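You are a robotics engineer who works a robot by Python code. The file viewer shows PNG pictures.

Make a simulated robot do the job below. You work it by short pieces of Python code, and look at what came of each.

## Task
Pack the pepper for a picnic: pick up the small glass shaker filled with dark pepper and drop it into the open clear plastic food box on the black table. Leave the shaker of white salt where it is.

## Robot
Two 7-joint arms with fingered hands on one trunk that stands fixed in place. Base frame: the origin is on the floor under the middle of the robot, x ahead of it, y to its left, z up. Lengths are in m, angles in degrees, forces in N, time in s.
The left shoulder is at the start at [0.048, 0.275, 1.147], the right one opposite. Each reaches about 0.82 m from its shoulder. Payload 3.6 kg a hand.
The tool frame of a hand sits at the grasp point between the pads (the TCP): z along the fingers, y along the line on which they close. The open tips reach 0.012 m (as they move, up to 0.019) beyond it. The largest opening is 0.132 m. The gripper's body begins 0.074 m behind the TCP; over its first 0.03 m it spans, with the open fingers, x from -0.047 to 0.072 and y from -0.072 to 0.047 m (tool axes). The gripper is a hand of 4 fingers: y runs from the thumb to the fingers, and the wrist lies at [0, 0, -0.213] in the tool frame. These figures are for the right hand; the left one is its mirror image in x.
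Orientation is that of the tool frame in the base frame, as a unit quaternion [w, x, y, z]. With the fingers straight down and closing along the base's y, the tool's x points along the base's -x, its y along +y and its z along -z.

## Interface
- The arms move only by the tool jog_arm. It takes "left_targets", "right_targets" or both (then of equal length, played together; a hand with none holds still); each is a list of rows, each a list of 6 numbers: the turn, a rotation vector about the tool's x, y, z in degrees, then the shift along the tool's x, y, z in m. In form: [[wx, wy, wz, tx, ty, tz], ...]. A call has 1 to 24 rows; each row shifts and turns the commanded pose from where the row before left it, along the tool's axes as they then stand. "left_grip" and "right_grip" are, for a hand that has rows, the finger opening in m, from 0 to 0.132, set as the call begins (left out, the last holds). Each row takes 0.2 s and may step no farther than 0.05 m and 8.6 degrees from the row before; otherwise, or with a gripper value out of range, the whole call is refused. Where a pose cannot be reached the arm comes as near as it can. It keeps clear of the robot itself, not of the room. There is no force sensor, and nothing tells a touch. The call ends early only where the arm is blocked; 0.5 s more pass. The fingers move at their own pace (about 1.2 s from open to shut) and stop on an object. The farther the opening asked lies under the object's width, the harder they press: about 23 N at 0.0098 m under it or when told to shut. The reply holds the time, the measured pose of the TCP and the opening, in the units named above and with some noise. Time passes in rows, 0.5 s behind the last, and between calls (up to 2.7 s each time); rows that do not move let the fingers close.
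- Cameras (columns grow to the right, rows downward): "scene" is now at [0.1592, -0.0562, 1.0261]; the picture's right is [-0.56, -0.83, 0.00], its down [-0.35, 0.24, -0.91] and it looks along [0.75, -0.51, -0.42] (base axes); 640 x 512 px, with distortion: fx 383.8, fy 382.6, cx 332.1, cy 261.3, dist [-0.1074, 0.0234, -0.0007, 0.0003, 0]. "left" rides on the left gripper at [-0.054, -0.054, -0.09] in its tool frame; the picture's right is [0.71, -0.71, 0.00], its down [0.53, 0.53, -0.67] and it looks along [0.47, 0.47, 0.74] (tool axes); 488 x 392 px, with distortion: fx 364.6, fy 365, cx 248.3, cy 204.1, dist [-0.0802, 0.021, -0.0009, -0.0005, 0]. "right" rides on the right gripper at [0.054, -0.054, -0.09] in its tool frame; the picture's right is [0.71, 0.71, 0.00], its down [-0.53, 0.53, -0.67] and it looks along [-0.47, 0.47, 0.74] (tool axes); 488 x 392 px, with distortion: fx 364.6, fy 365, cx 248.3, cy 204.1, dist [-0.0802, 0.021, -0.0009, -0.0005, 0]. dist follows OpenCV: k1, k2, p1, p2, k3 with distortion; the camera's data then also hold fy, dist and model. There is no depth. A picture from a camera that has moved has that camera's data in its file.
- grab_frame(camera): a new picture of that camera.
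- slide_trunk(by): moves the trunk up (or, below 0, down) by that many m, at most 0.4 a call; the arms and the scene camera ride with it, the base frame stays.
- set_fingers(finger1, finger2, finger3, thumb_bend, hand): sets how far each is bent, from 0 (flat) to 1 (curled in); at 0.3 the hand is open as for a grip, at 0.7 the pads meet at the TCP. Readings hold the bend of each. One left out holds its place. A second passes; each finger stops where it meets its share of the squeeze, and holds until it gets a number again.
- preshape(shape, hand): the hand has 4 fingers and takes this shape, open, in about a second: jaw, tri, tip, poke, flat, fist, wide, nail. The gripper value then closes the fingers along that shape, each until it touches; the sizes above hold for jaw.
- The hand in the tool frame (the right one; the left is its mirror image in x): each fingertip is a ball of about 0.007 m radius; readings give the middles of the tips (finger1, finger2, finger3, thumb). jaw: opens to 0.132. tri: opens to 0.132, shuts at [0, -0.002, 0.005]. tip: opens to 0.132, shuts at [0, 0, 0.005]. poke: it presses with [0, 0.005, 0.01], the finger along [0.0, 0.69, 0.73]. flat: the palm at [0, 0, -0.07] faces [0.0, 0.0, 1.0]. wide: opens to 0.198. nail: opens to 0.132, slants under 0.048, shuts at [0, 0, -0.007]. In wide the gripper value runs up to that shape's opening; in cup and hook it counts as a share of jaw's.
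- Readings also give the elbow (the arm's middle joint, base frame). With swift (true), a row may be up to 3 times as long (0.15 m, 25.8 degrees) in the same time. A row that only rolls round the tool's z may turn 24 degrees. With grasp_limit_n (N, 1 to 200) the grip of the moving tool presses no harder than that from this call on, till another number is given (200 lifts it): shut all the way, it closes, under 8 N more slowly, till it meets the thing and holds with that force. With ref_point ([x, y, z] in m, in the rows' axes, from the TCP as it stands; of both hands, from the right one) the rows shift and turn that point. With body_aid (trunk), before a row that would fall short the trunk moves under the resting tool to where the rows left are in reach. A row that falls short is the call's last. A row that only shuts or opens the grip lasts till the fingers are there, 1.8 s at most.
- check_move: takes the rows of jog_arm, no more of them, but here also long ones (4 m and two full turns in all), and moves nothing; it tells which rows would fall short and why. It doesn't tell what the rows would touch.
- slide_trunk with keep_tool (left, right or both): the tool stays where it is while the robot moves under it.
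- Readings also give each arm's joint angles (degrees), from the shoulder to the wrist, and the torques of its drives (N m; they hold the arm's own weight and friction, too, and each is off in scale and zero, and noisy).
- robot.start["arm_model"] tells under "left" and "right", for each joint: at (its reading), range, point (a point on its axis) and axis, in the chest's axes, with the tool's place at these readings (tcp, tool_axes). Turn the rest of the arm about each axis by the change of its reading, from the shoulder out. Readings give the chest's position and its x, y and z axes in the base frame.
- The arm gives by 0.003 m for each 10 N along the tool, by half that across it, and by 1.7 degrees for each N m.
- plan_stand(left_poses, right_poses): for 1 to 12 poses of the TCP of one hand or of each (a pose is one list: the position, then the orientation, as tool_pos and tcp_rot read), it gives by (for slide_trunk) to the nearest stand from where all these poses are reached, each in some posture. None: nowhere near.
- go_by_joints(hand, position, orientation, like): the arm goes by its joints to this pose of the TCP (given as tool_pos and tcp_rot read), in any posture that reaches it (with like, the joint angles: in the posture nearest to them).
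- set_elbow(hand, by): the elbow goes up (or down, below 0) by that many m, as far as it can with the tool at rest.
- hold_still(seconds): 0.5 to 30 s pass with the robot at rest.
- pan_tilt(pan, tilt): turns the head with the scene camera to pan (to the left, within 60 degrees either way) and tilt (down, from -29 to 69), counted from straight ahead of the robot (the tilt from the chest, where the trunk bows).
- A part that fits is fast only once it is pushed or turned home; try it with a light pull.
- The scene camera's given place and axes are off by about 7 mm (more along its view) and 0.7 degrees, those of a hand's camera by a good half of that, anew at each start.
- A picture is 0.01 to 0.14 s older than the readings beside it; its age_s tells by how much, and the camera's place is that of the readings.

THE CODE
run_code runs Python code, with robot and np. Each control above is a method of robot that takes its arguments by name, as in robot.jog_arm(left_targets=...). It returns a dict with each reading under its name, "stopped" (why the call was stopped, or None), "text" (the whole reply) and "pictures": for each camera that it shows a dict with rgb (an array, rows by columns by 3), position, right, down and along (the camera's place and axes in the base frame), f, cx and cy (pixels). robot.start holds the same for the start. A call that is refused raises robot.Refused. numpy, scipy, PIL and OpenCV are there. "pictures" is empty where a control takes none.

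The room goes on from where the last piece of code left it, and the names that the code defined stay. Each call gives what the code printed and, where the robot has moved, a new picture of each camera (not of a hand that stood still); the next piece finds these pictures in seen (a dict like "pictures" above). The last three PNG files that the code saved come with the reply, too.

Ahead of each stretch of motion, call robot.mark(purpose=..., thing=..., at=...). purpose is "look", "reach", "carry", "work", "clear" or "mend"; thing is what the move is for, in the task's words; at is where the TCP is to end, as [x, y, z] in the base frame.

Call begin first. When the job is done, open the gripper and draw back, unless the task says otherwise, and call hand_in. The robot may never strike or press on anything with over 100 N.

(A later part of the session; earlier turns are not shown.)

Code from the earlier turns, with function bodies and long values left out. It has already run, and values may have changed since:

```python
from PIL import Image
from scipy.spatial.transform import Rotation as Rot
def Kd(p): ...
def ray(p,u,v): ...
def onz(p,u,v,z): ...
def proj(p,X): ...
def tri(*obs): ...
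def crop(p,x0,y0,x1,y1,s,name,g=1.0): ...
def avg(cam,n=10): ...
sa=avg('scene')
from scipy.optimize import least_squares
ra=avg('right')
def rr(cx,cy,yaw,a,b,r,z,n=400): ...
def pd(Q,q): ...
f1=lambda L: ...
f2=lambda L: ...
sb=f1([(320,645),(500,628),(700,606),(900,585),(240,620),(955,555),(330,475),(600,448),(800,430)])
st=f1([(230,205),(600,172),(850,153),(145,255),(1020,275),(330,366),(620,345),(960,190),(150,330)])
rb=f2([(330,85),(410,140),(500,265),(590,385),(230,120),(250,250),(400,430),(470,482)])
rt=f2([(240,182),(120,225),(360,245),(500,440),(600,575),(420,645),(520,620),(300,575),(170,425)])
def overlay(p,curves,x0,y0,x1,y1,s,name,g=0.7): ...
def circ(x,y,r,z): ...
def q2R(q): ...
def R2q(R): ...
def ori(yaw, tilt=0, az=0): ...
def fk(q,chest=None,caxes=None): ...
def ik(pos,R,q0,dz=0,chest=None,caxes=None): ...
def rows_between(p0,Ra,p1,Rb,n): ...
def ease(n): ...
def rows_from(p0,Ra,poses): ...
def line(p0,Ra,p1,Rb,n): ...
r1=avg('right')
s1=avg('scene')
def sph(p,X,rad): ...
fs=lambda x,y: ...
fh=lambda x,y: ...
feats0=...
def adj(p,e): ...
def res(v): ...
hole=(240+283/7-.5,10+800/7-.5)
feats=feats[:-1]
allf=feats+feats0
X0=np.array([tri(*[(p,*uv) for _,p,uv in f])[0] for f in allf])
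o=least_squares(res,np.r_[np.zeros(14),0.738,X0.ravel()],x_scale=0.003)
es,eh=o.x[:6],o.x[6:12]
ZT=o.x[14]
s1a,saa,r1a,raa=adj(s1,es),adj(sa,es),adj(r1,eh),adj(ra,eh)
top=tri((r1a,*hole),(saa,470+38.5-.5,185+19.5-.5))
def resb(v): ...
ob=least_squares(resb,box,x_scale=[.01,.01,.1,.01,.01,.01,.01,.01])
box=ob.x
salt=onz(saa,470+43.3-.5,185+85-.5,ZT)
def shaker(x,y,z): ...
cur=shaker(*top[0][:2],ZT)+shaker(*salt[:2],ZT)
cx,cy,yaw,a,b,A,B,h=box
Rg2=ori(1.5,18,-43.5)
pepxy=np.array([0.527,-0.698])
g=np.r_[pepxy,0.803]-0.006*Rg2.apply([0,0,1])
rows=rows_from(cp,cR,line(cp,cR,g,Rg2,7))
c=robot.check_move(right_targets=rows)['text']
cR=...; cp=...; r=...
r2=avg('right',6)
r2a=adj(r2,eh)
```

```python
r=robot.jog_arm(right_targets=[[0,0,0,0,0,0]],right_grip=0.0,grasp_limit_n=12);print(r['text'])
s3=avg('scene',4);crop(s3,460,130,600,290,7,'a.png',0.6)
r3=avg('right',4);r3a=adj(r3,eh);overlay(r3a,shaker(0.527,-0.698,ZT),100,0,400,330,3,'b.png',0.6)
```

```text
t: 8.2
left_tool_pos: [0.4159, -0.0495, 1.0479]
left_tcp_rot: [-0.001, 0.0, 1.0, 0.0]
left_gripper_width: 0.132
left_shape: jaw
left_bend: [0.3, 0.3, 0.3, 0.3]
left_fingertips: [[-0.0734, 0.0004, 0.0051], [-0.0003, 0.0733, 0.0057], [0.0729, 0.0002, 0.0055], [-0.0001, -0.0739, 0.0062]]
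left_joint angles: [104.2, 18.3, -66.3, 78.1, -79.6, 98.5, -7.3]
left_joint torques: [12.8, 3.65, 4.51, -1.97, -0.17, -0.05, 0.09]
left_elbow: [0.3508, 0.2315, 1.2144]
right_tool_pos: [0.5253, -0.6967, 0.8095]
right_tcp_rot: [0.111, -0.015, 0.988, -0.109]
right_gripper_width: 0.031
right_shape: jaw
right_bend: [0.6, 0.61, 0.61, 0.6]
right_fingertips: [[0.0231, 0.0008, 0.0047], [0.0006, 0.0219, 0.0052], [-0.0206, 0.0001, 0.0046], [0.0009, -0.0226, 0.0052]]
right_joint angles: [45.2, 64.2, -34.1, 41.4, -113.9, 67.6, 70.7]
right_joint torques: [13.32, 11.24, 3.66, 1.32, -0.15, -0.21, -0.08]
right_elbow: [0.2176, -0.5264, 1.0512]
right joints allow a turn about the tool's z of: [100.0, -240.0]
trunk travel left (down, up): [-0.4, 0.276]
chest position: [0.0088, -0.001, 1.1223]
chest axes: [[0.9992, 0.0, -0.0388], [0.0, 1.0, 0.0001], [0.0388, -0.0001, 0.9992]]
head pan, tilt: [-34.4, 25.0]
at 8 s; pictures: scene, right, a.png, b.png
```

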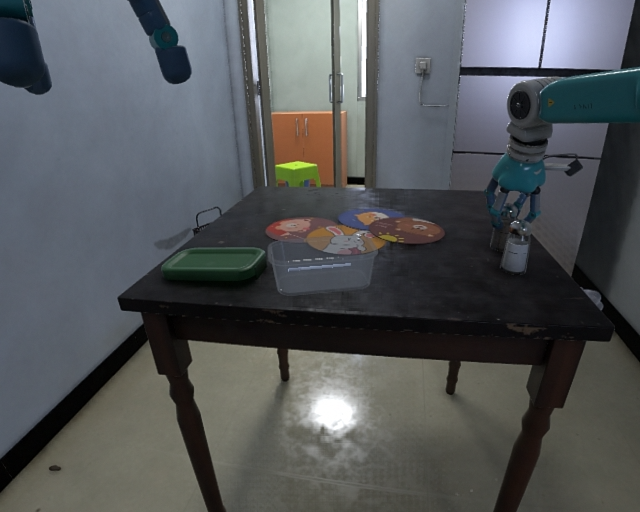

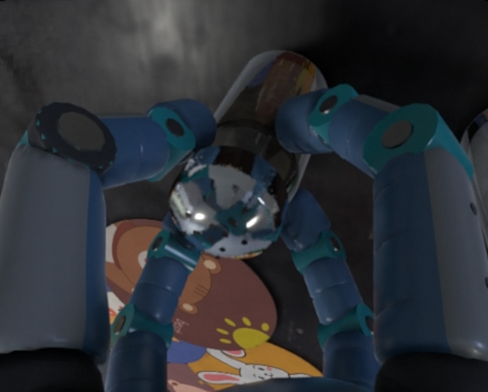

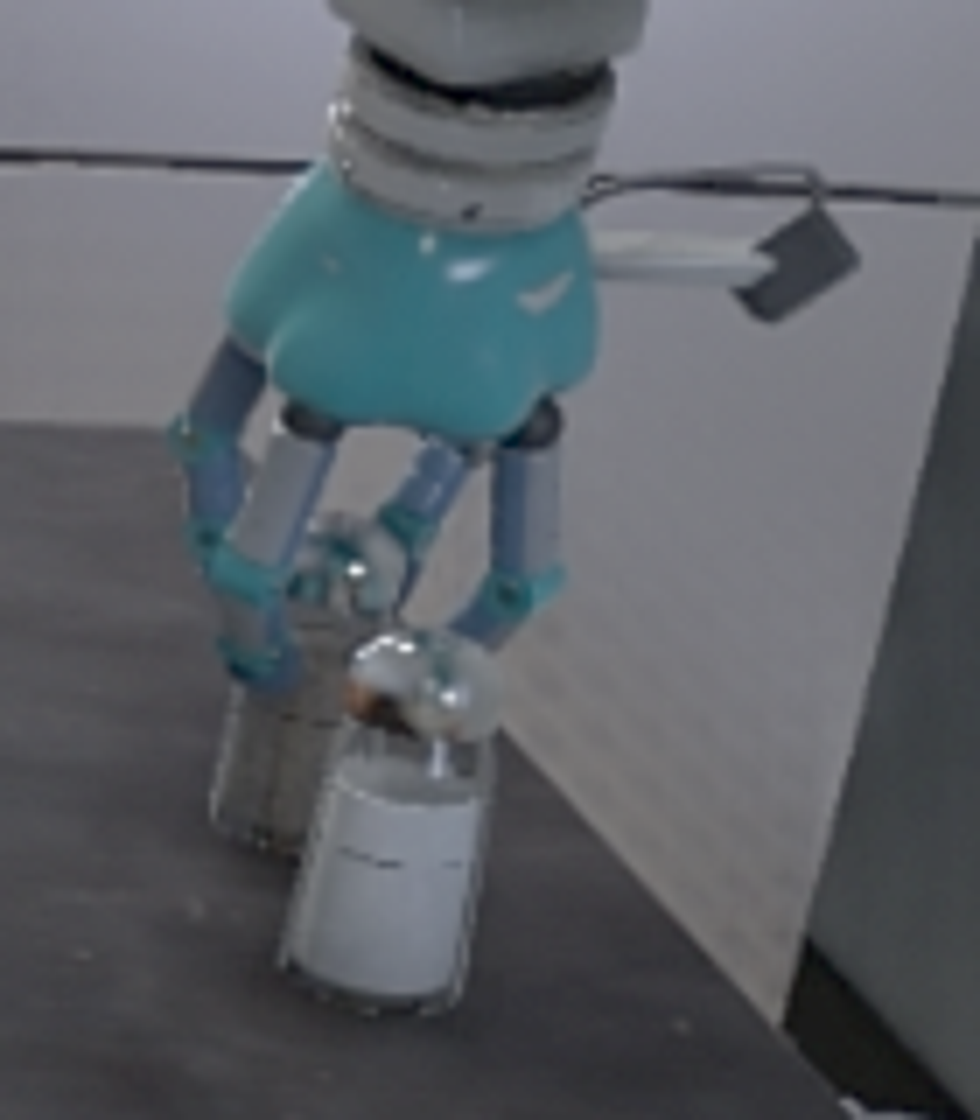

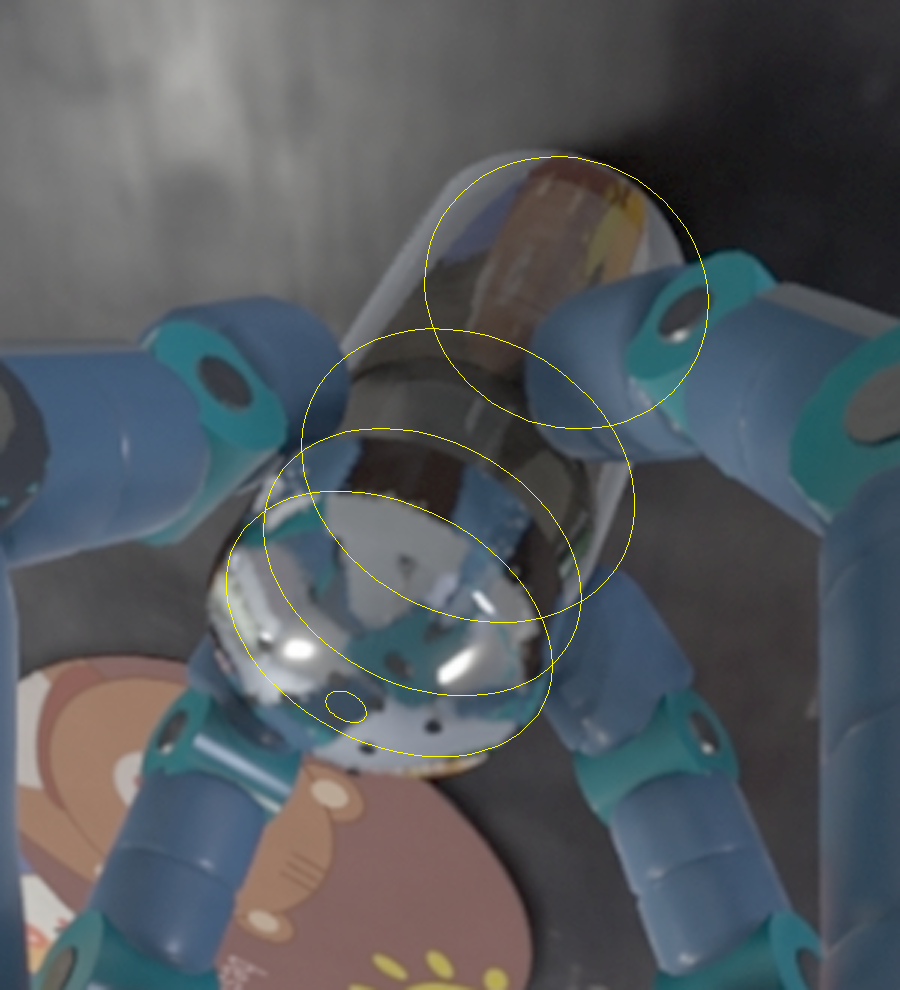

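```python
dR=Rot.from_euler('z',19,degrees=True);Rb=dR*Rg2
off=dR.apply(g-np.r_[0.5270,-0.6985,g[2]])
bxy=box[:2]+0.002*np.array([np.cos(np.radians(-24.5)),np.sin(np.radians(-24.5))])
hov=np.r_[bxy,g[2]+0.10]+off
N=19;poses=[]
sm=lambda t:(lambda t:t*t*(3-2*t))(np.clip(t,0,1))
for i in range(1,N+1):
    a=sm(i/7.0);b=sm((i-4.5)/(N-4.5))
    p=g+np.r_[(hov-g)[:2]*b,0.10*a+0.012*np.sin(np.pi*b)]
    poses.append((p,Rot.from_euler('z',19*b,degrees=True)*Rg2))
rows=rows_from(cp,cR,poses)
print(hov,np.linalg.norm(np.array(rows)[:,3:],axis=1).round(3))
c=robot.check_move(right_targets=rows)['text'];print(c)
if c.startswith('every row'):
    robot.mark(purpose='carry',thing='pepper shaker',at=[float(v) for v in hov])
    r=robot.jog_arm(right_targets=rows);print(r['text'])
    cp,cR=poses[-1]
    s4=avg('scene',6);r4=avg('right',6);s4a,r4a=adj(s4,es),adj(r4,eh)
    cx,cy,yaw,a,b,A,B,h=box
    cur=[rr(cx,cy,yaw,a,b,0.02,ZT+.002),rr(cx,cy,yaw,A,B,0.025,ZT+h)]
    overlay(s4a,cur+shaker(*bxy,ZT+0.1),250,90,410,305,5,'a.png',0.6)
    overlay(r4a,cur+[circ(*bxy,0.0215,ZT+0.003)],0,0,488,392,3,'b.png',0.6)
```

```text
[ 0.6116 -0.3475  0.9087] [0.006 0.014 0.02  0.021 0.02  0.018 0.019 0.024 0.03  0.034 0.036 0.037
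 0.037 0.035 0.032 0.027 0.021 0.014 0.005]
every row is in reach
right fingertips at the last pose, as now bent (base frame): [[0.592, -0.357, 0.899], [0.606, -0.328, 0.899], [0.632, -0.341, 0.908], [0.62, -0.369, 0.909]]
t: 12.6
left_tool_pos: [0.416, -0.0495, 1.0483]
left_tcp_rot: [-0.001, 0.0, 1.0, 0.0]
left_gripper_width: 0.132
left_shape: jaw
left_bend: [0.3, 0.3, 0.3, 0.3]
left_fingertips: [[-0.0734, 0.0004, 0.0051], [-0.0003, 0.0733, 0.0057], [0.0729, 0.0002, 0.0055], [-0.0001, -0.0739, 0.0062]]
left_joint angles: [104.3, 18.4, -66.3, 78.1, -79.6, 98.6, -7.3]
left_joint torques: [12.57, 3.79, 4.15, -2.12, -0.15, -0.05, 0.08]
left_elbow: [0.3508, 0.2315, 1.2144]
right_tool_pos: [0.612, -0.3458, 0.9109]
right_tcp_rot: [0.125, -0.178, 0.972, -0.089]
right_gripper_width: 0.0307
right_shape: jaw
right_bend: [0.61, 0.61, 0.62, 0.61]
right_fingertips: [[0.0222, 0.0002, 0.0047], [0.0006, 0.0219, 0.0052], [-0.0206, 0.0001, 0.0046], [0.0001, -0.0207, 0.0054]]
right_joint angles: [63.4, 49.5, -44.5, 76.7, -121.9, 91.3, 101.2]
right_joint torques: [17.62, 6.3, 5.24, 1.77, -0.17, -0.15, -0.08]
right_elbow: [0.2986, -0.4522, 1.0687]
right joints allow a turn about the tool's z of: [90.0, -280.0]
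trunk travel left (down, up): [-0.4, 0.276]
chest position: [0.0091, -0.001, 1.1223]
chest axes: [[0.9992, 0.0, -0.039], [0.0, 1.0, 0.0001], [0.039, -0.0001, 0.9992]]
head pan, tilt: [-34.4, 25.0]
at 13 s; pictures: scene, right, a.png, b.png
```

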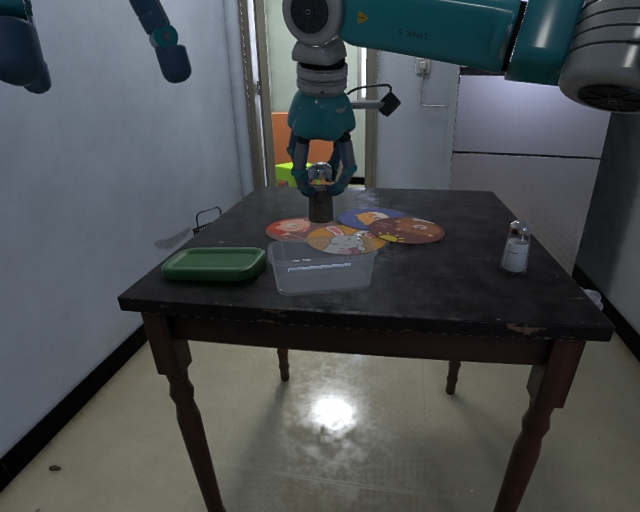

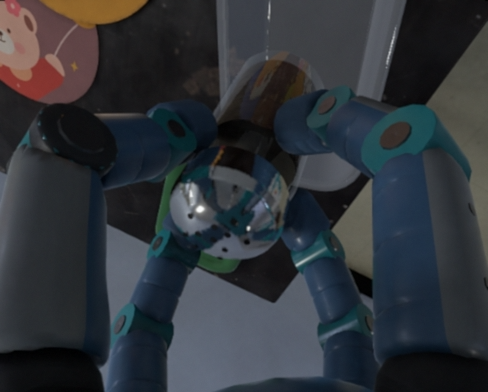

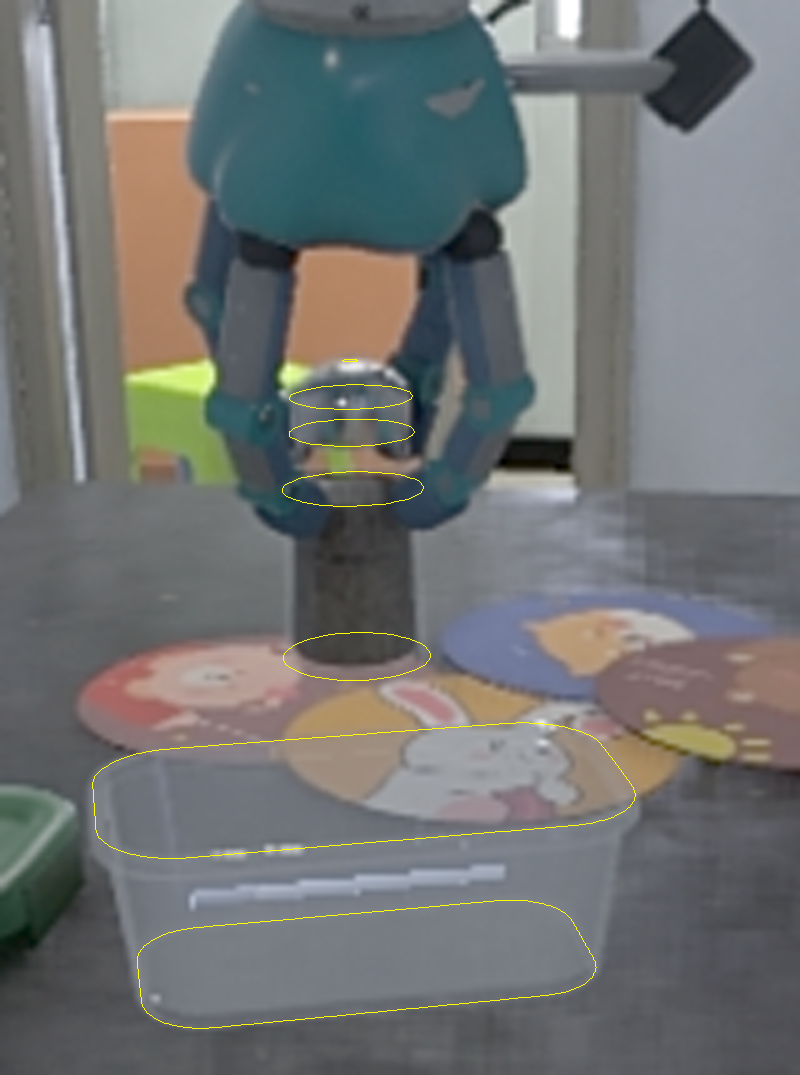

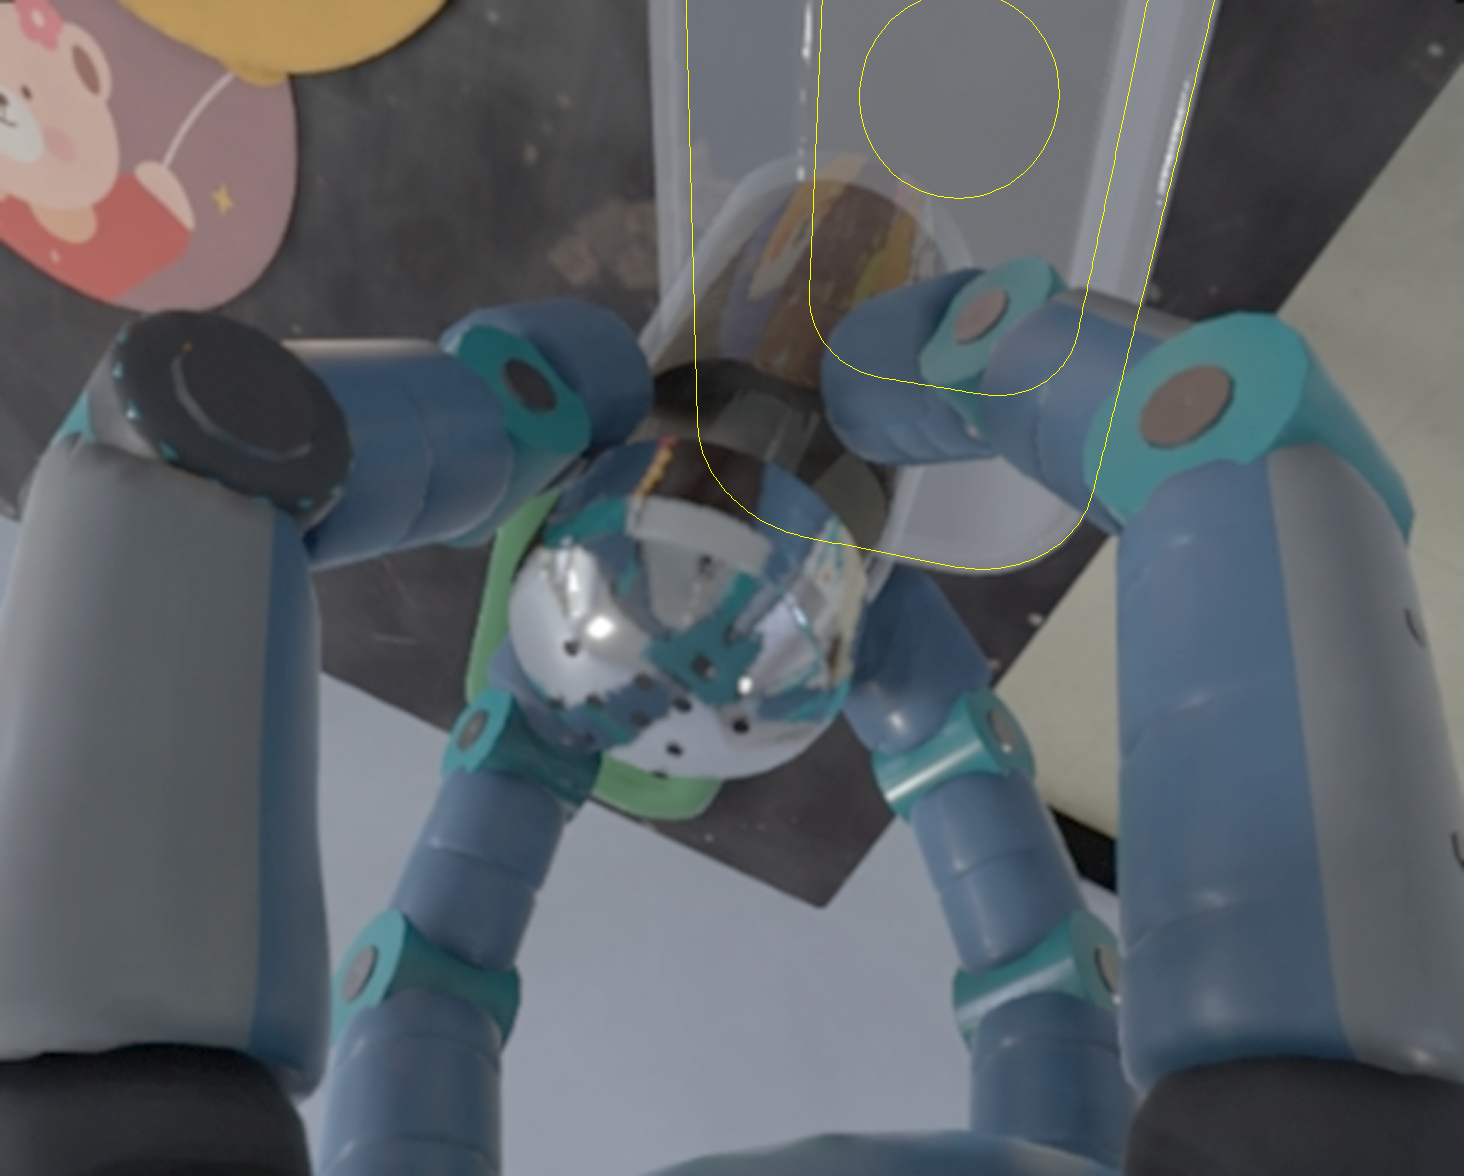

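```python
far=np.array([np.cos(np.radians(-24.5)),np.sin(np.radians(-24.5)),0])
low=np.r_[hov[:2],0.8125]+0.003*far
rows=rows_from(cp,cR,[(cp+(low-cp)*s,cR) for s in (0.12,0.33,0.55,0.73,0.86,0.94,0.98,1.0)])
c=robot.check_move(right_targets=rows)['text'];print(low,c)
if c.startswith('every row'):
    robot.mark(purpose='carry',thing='pepper shaker',at=[float(v) for v in low])
    r=robot.jog_arm(right_targets=rows);print(r['text'])
    cp=low
    s5=avg('scene',6);r5=avg('right',6);s5a,r5a=adj(s5,es),adj(r5,eh)
    overlay(s5a,cur,250,170,410,305,7,'a.png',0.6)
    overlay(r5a,cur,0,0,488,392,3,'b.png',0.6)
```

```text
[ 0.6144 -0.3487  0.8125] every row is in reach
right fingertips at the last pose, as now bent (base frame): [[0.595, -0.357, 0.803], [0.608, -0.329, 0.803], [0.634, -0.342, 0.812], [0.622, -0.369, 0.812]]
t: 15.4
left_tool_pos: [0.4158, -0.0494, 1.0483]
left_tcp_rot: [-0.001, 0.0, 1.0, 0.0]
left_gripper_width: 0.132
left_shape: jaw
left_bend: [0.3, 0.3, 0.3, 0.3]
left_fingertips: [[-0.0734, 0.0004, 0.0051], [-0.0003, 0.0733, 0.0057], [0.0729, 0.0002, 0.0055], [-0.0001, -0.0739, 0.0062]]
left_joint angles: [104.3, 18.4, -66.3, 78.1, -79.6, 98.5, -7.3]
left_joint torques: [12.7, 3.65, 4.4, -2.23, -0.1, -0.06, 0.14]
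left_elbow: [0.3508, 0.2315, 1.2144]
right_tool_pos: [0.6138, -0.3479, 0.8135]
right_tcp_rot: [0.125, -0.178, 0.972, -0.088]
right_gripper_width: 0.0309
right_shape: jaw
right_bend: [0.61, 0.61, 0.62, 0.61]
right_fingertips: [[0.0222, 0.0002, 0.0047], [0.0006, 0.0219, 0.0052], [-0.0206, 0.0001, 0.0046], [0.0001, -0.0207, 0.0054]]
right_joint angles: [56.8, 45.1, -47.9, 70.7, -126.8, 80.4, 100.5]
right_joint torques: [16.0, 6.07, 4.47, 2.19, -0.17, 0.13, -0.02]
right_elbow: [0.2919, -0.4415, 1.0267]
right joints allow a turn about the tool's z of: [90.0, -280.0]
trunk travel left (down, up): [-0.4, 0.276]
chest position: [0.0088, -0.0009, 1.1224]
chest axes: [[0.9992, 0.0, -0.0388], [0.0, 1.0, 0.0], [0.0388, 0.0, 0.9992]]
head pan, tilt: [-34.4, 25.0]
at 15 s; pictures: scene, right, a.png, b.png
```

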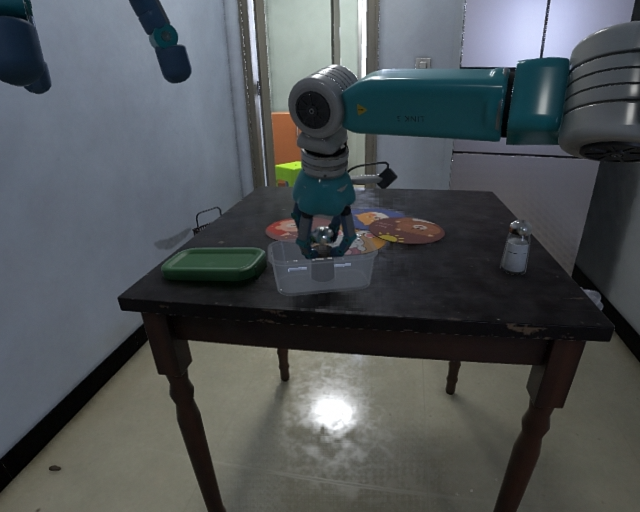

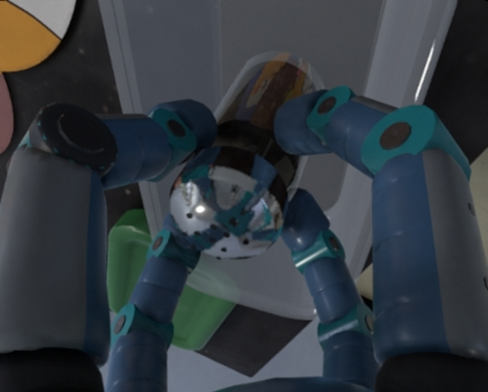

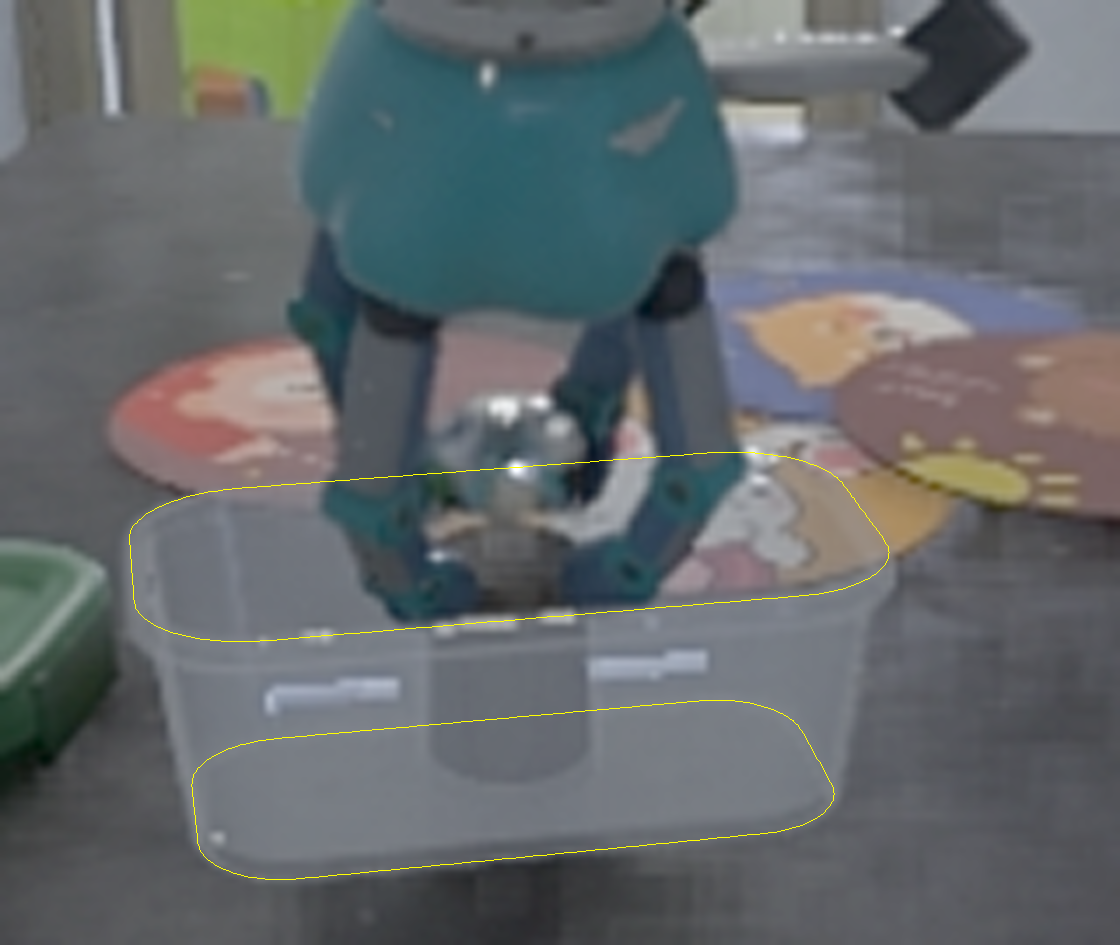

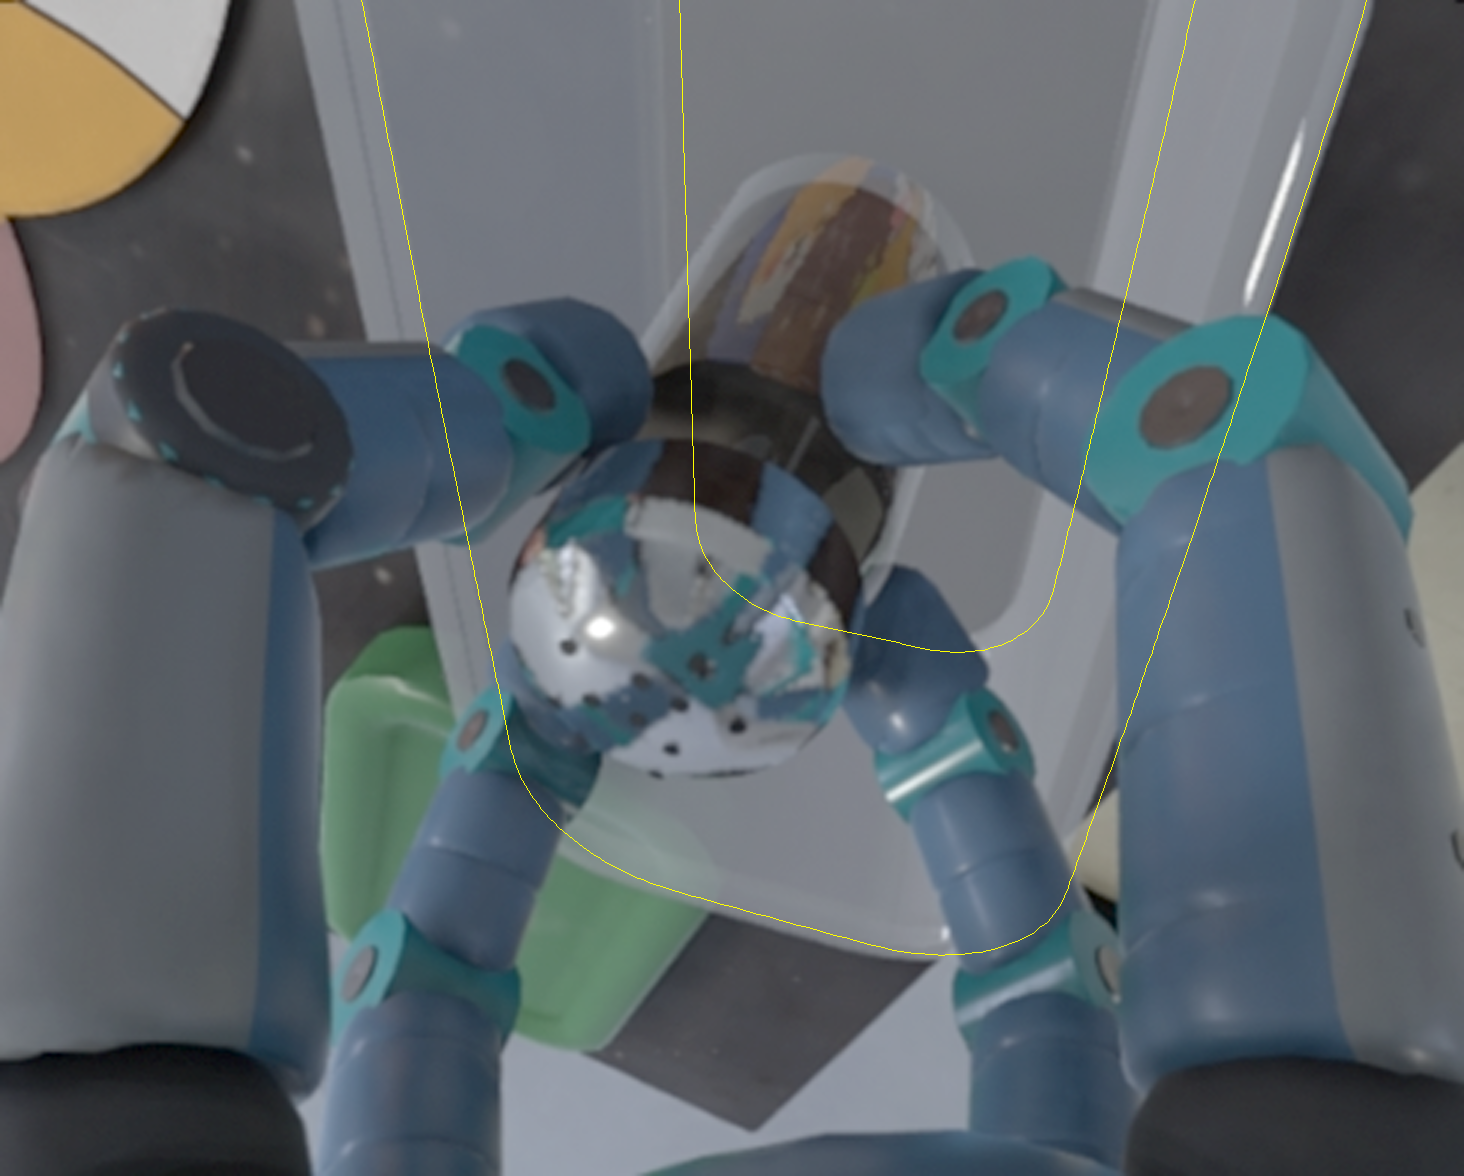

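```python
away=cp+[0,0,0.15]-0.04*far
robot.mark(purpose='clear',thing='pepper shaker',at=[float(v) for v in away])
r=robot.jog_arm(right_targets=[[0,0,0,0,0,0]],right_grip=0.056);print(r['right_gripper_width'],r['right_fingertips'],r['right_tool_pos'],r['stopped'])
s6=avg('scene',4);overlay(adj(s6,es),cur,250,170,410,305,7,'a.png',0.6)
```

```text
0.0555 [[0.0348, 0.0001, 0.006], [-0.0003, 0.0348, 0.006], [-0.035, -0.0009, 0.0048], [0.0, -0.035, 0.0049]] [0.6127, -0.3478, 0.8133] None
at 17 s; pictures: scene, right, a.png
```

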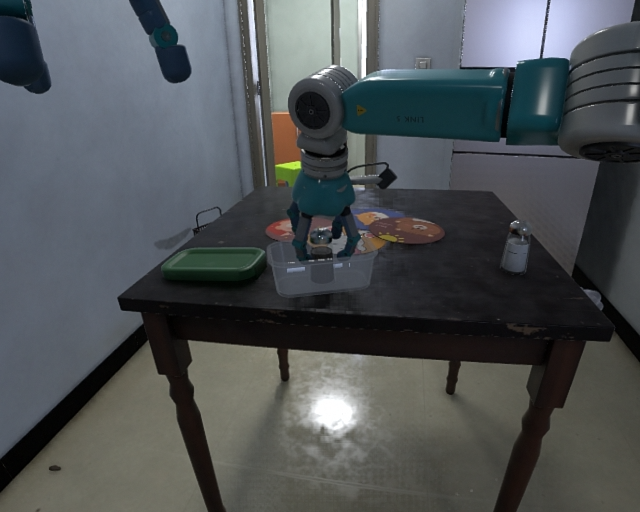

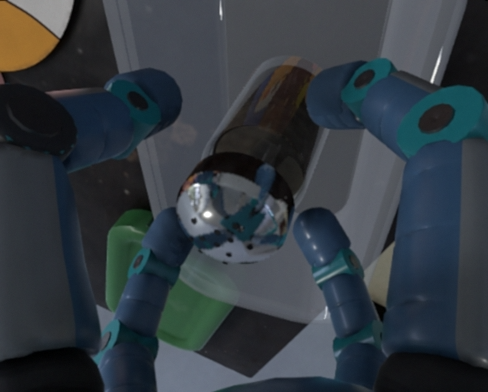

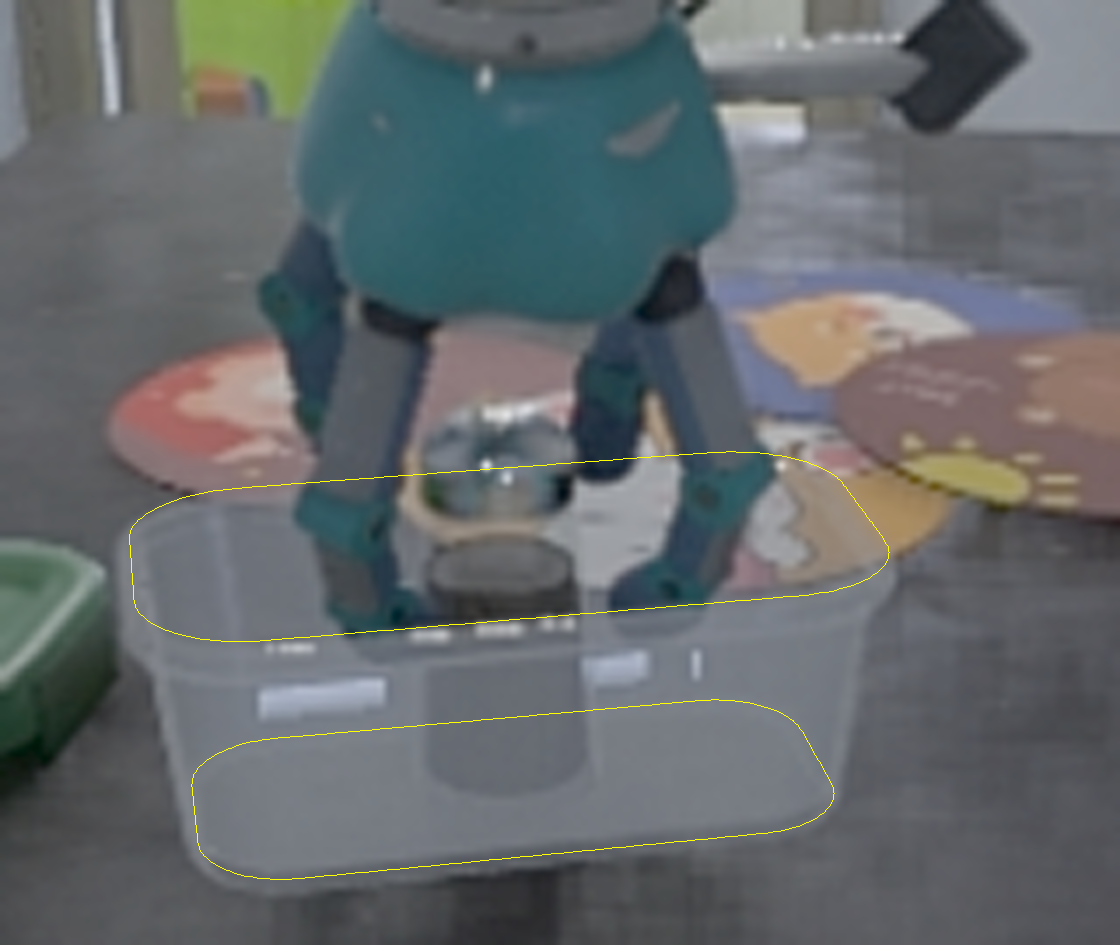

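```python
up=cp+[0,0,0.06]
rows=rows_from(cp,cR,[(cp+(up-cp)*s,cR) for s in (0.1,0.28,0.5,0.75,1.0)])
r=robot.jog_arm(right_targets=rows);cp=up;print(r['stopped'],r['right_tool_pos'])
if r['stopped'] is None:
    rows=rows_from(cp,cR,[(cp+np.r_[(away-cp)[:2]*s*s,(away-cp)[2]*s],cR) for s in (0.22,0.46,0.7,0.88,1.0)])
    r=robot.jog_arm(right_targets=rows,right_grip=0.132);cp=away;print(r['text'])
s7=avg('scene',6);overlay(adj(s7,es),cur,250,170,410,305,7,'a.png',0.6)
Image.fromarray(np.vstack([sa['rgb'][185:310,140:560],s7['rgb'][185:310,140:560]])).resize((1260,750),Image.BICUBIC).save('b.png')
```

```text
None [0.6119, -0.3489, 0.8724]
t: 19.5
left_tool_pos: [0.4158, -0.0488, 1.0477]
left_tcp_rot: [-0.001, 0.0, 1.0, 0.0]
left_gripper_width: 0.132
left_shape: jaw
left_bend: [0.3, 0.3, 0.3, 0.3]
left_fingertips: [[-0.0734, 0.0004, 0.0051], [-0.0003, 0.0733, 0.0057], [0.0729, 0.0002, 0.0055], [-0.0001, -0.0739, 0.0062]]
left_joint angles: [104.5, 18.4, -66.2, 78.0, -79.5, 98.7, -7.3]
left_joint torques: [12.27, 4.12, 4.57, -2.2, -0.22, -0.1, 0.14]
left_elbow: [0.3496, 0.2293, 1.211]
right_tool_pos: [0.5769, -0.3321, 0.9615]
right_tcp_rot: [0.126, -0.178, 0.972, -0.089]
right_gripper_width: 0.131
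right_shape: jaw
right_bend: [0.3, 0.3, 0.3, 0.3]
right_fingertips: [[0.0722, 0.0002, 0.0043], [-0.0003, 0.0718, 0.0058], [-0.0713, 0.0003, 0.0049], [0.0, -0.0726, 0.0049]]
right_joint angles: [64.6, 53.4, -40.9, 88.3, -118.3, 100.2, 107.2]
right_joint torques: [16.25, 6.57, 5.42, 1.23, -0.12, 0.04, -0.04]
right_elbow: [0.2928, -0.4717, 1.0824]
right joints allow a turn about the tool's z of: [70.0, -280.0]
trunk travel left (down, up): [-0.4, 0.276]
chest position: [0.0089, 0.0003, 1.1213]
chest axes: [[0.9992, 0.0, -0.0395], [0.0, 1.0, 0.0], [0.0395, 0.0, 0.9992]]
head pan, tilt: [-34.4, 25.0]
at 19 s; pictures: scene, right, a.png, b.png
```

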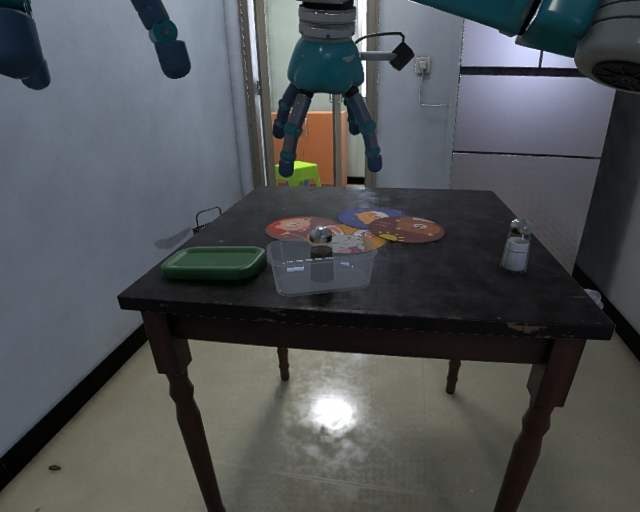

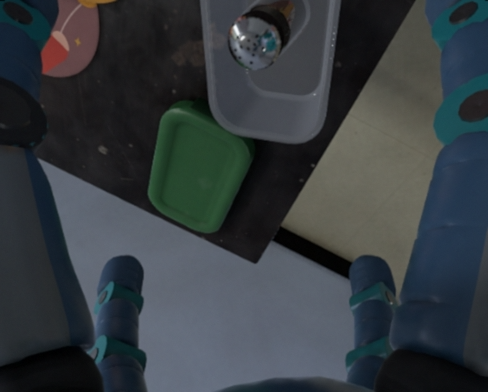

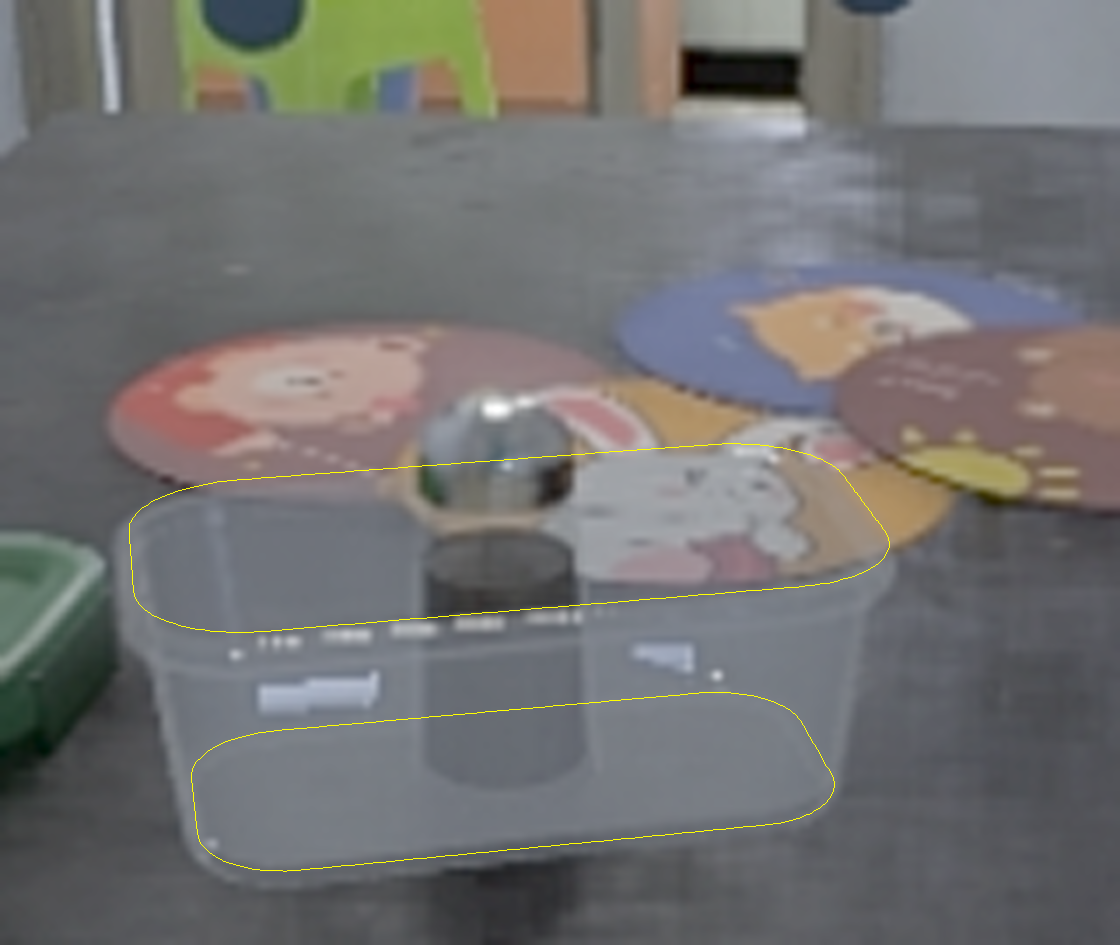

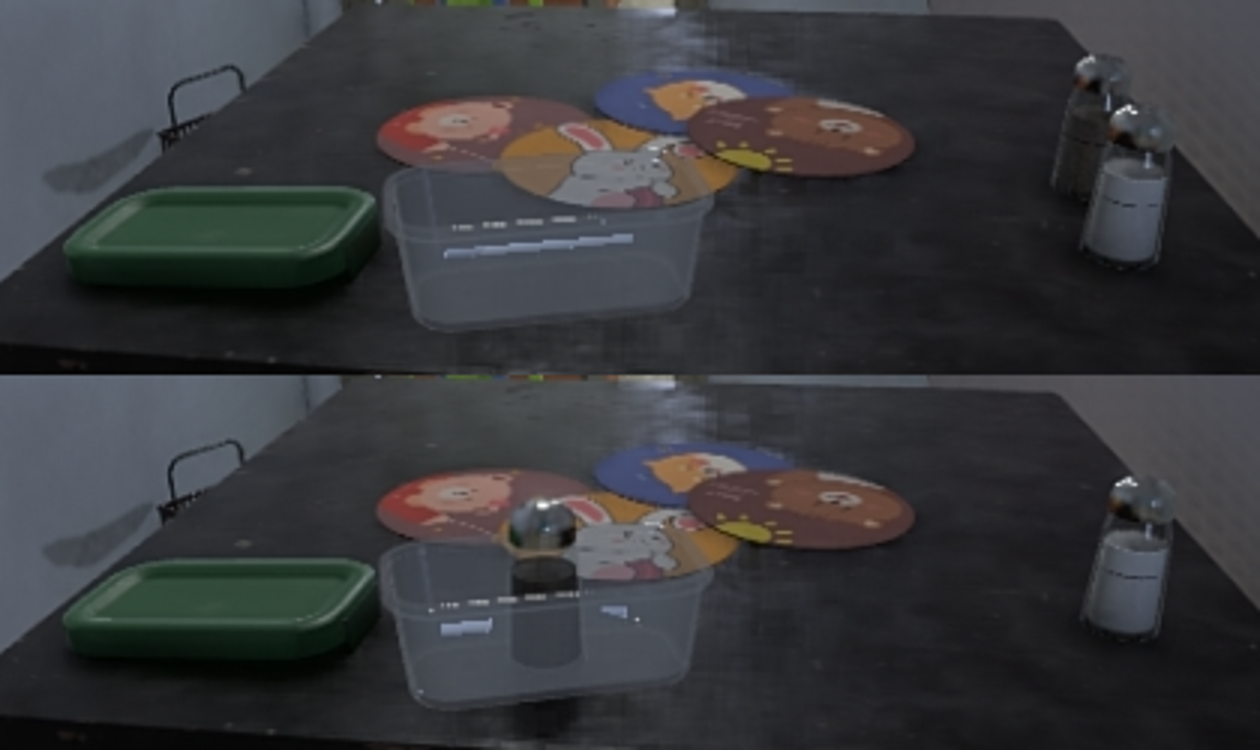

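Request:
hand_in()

```text
Handed in.
```

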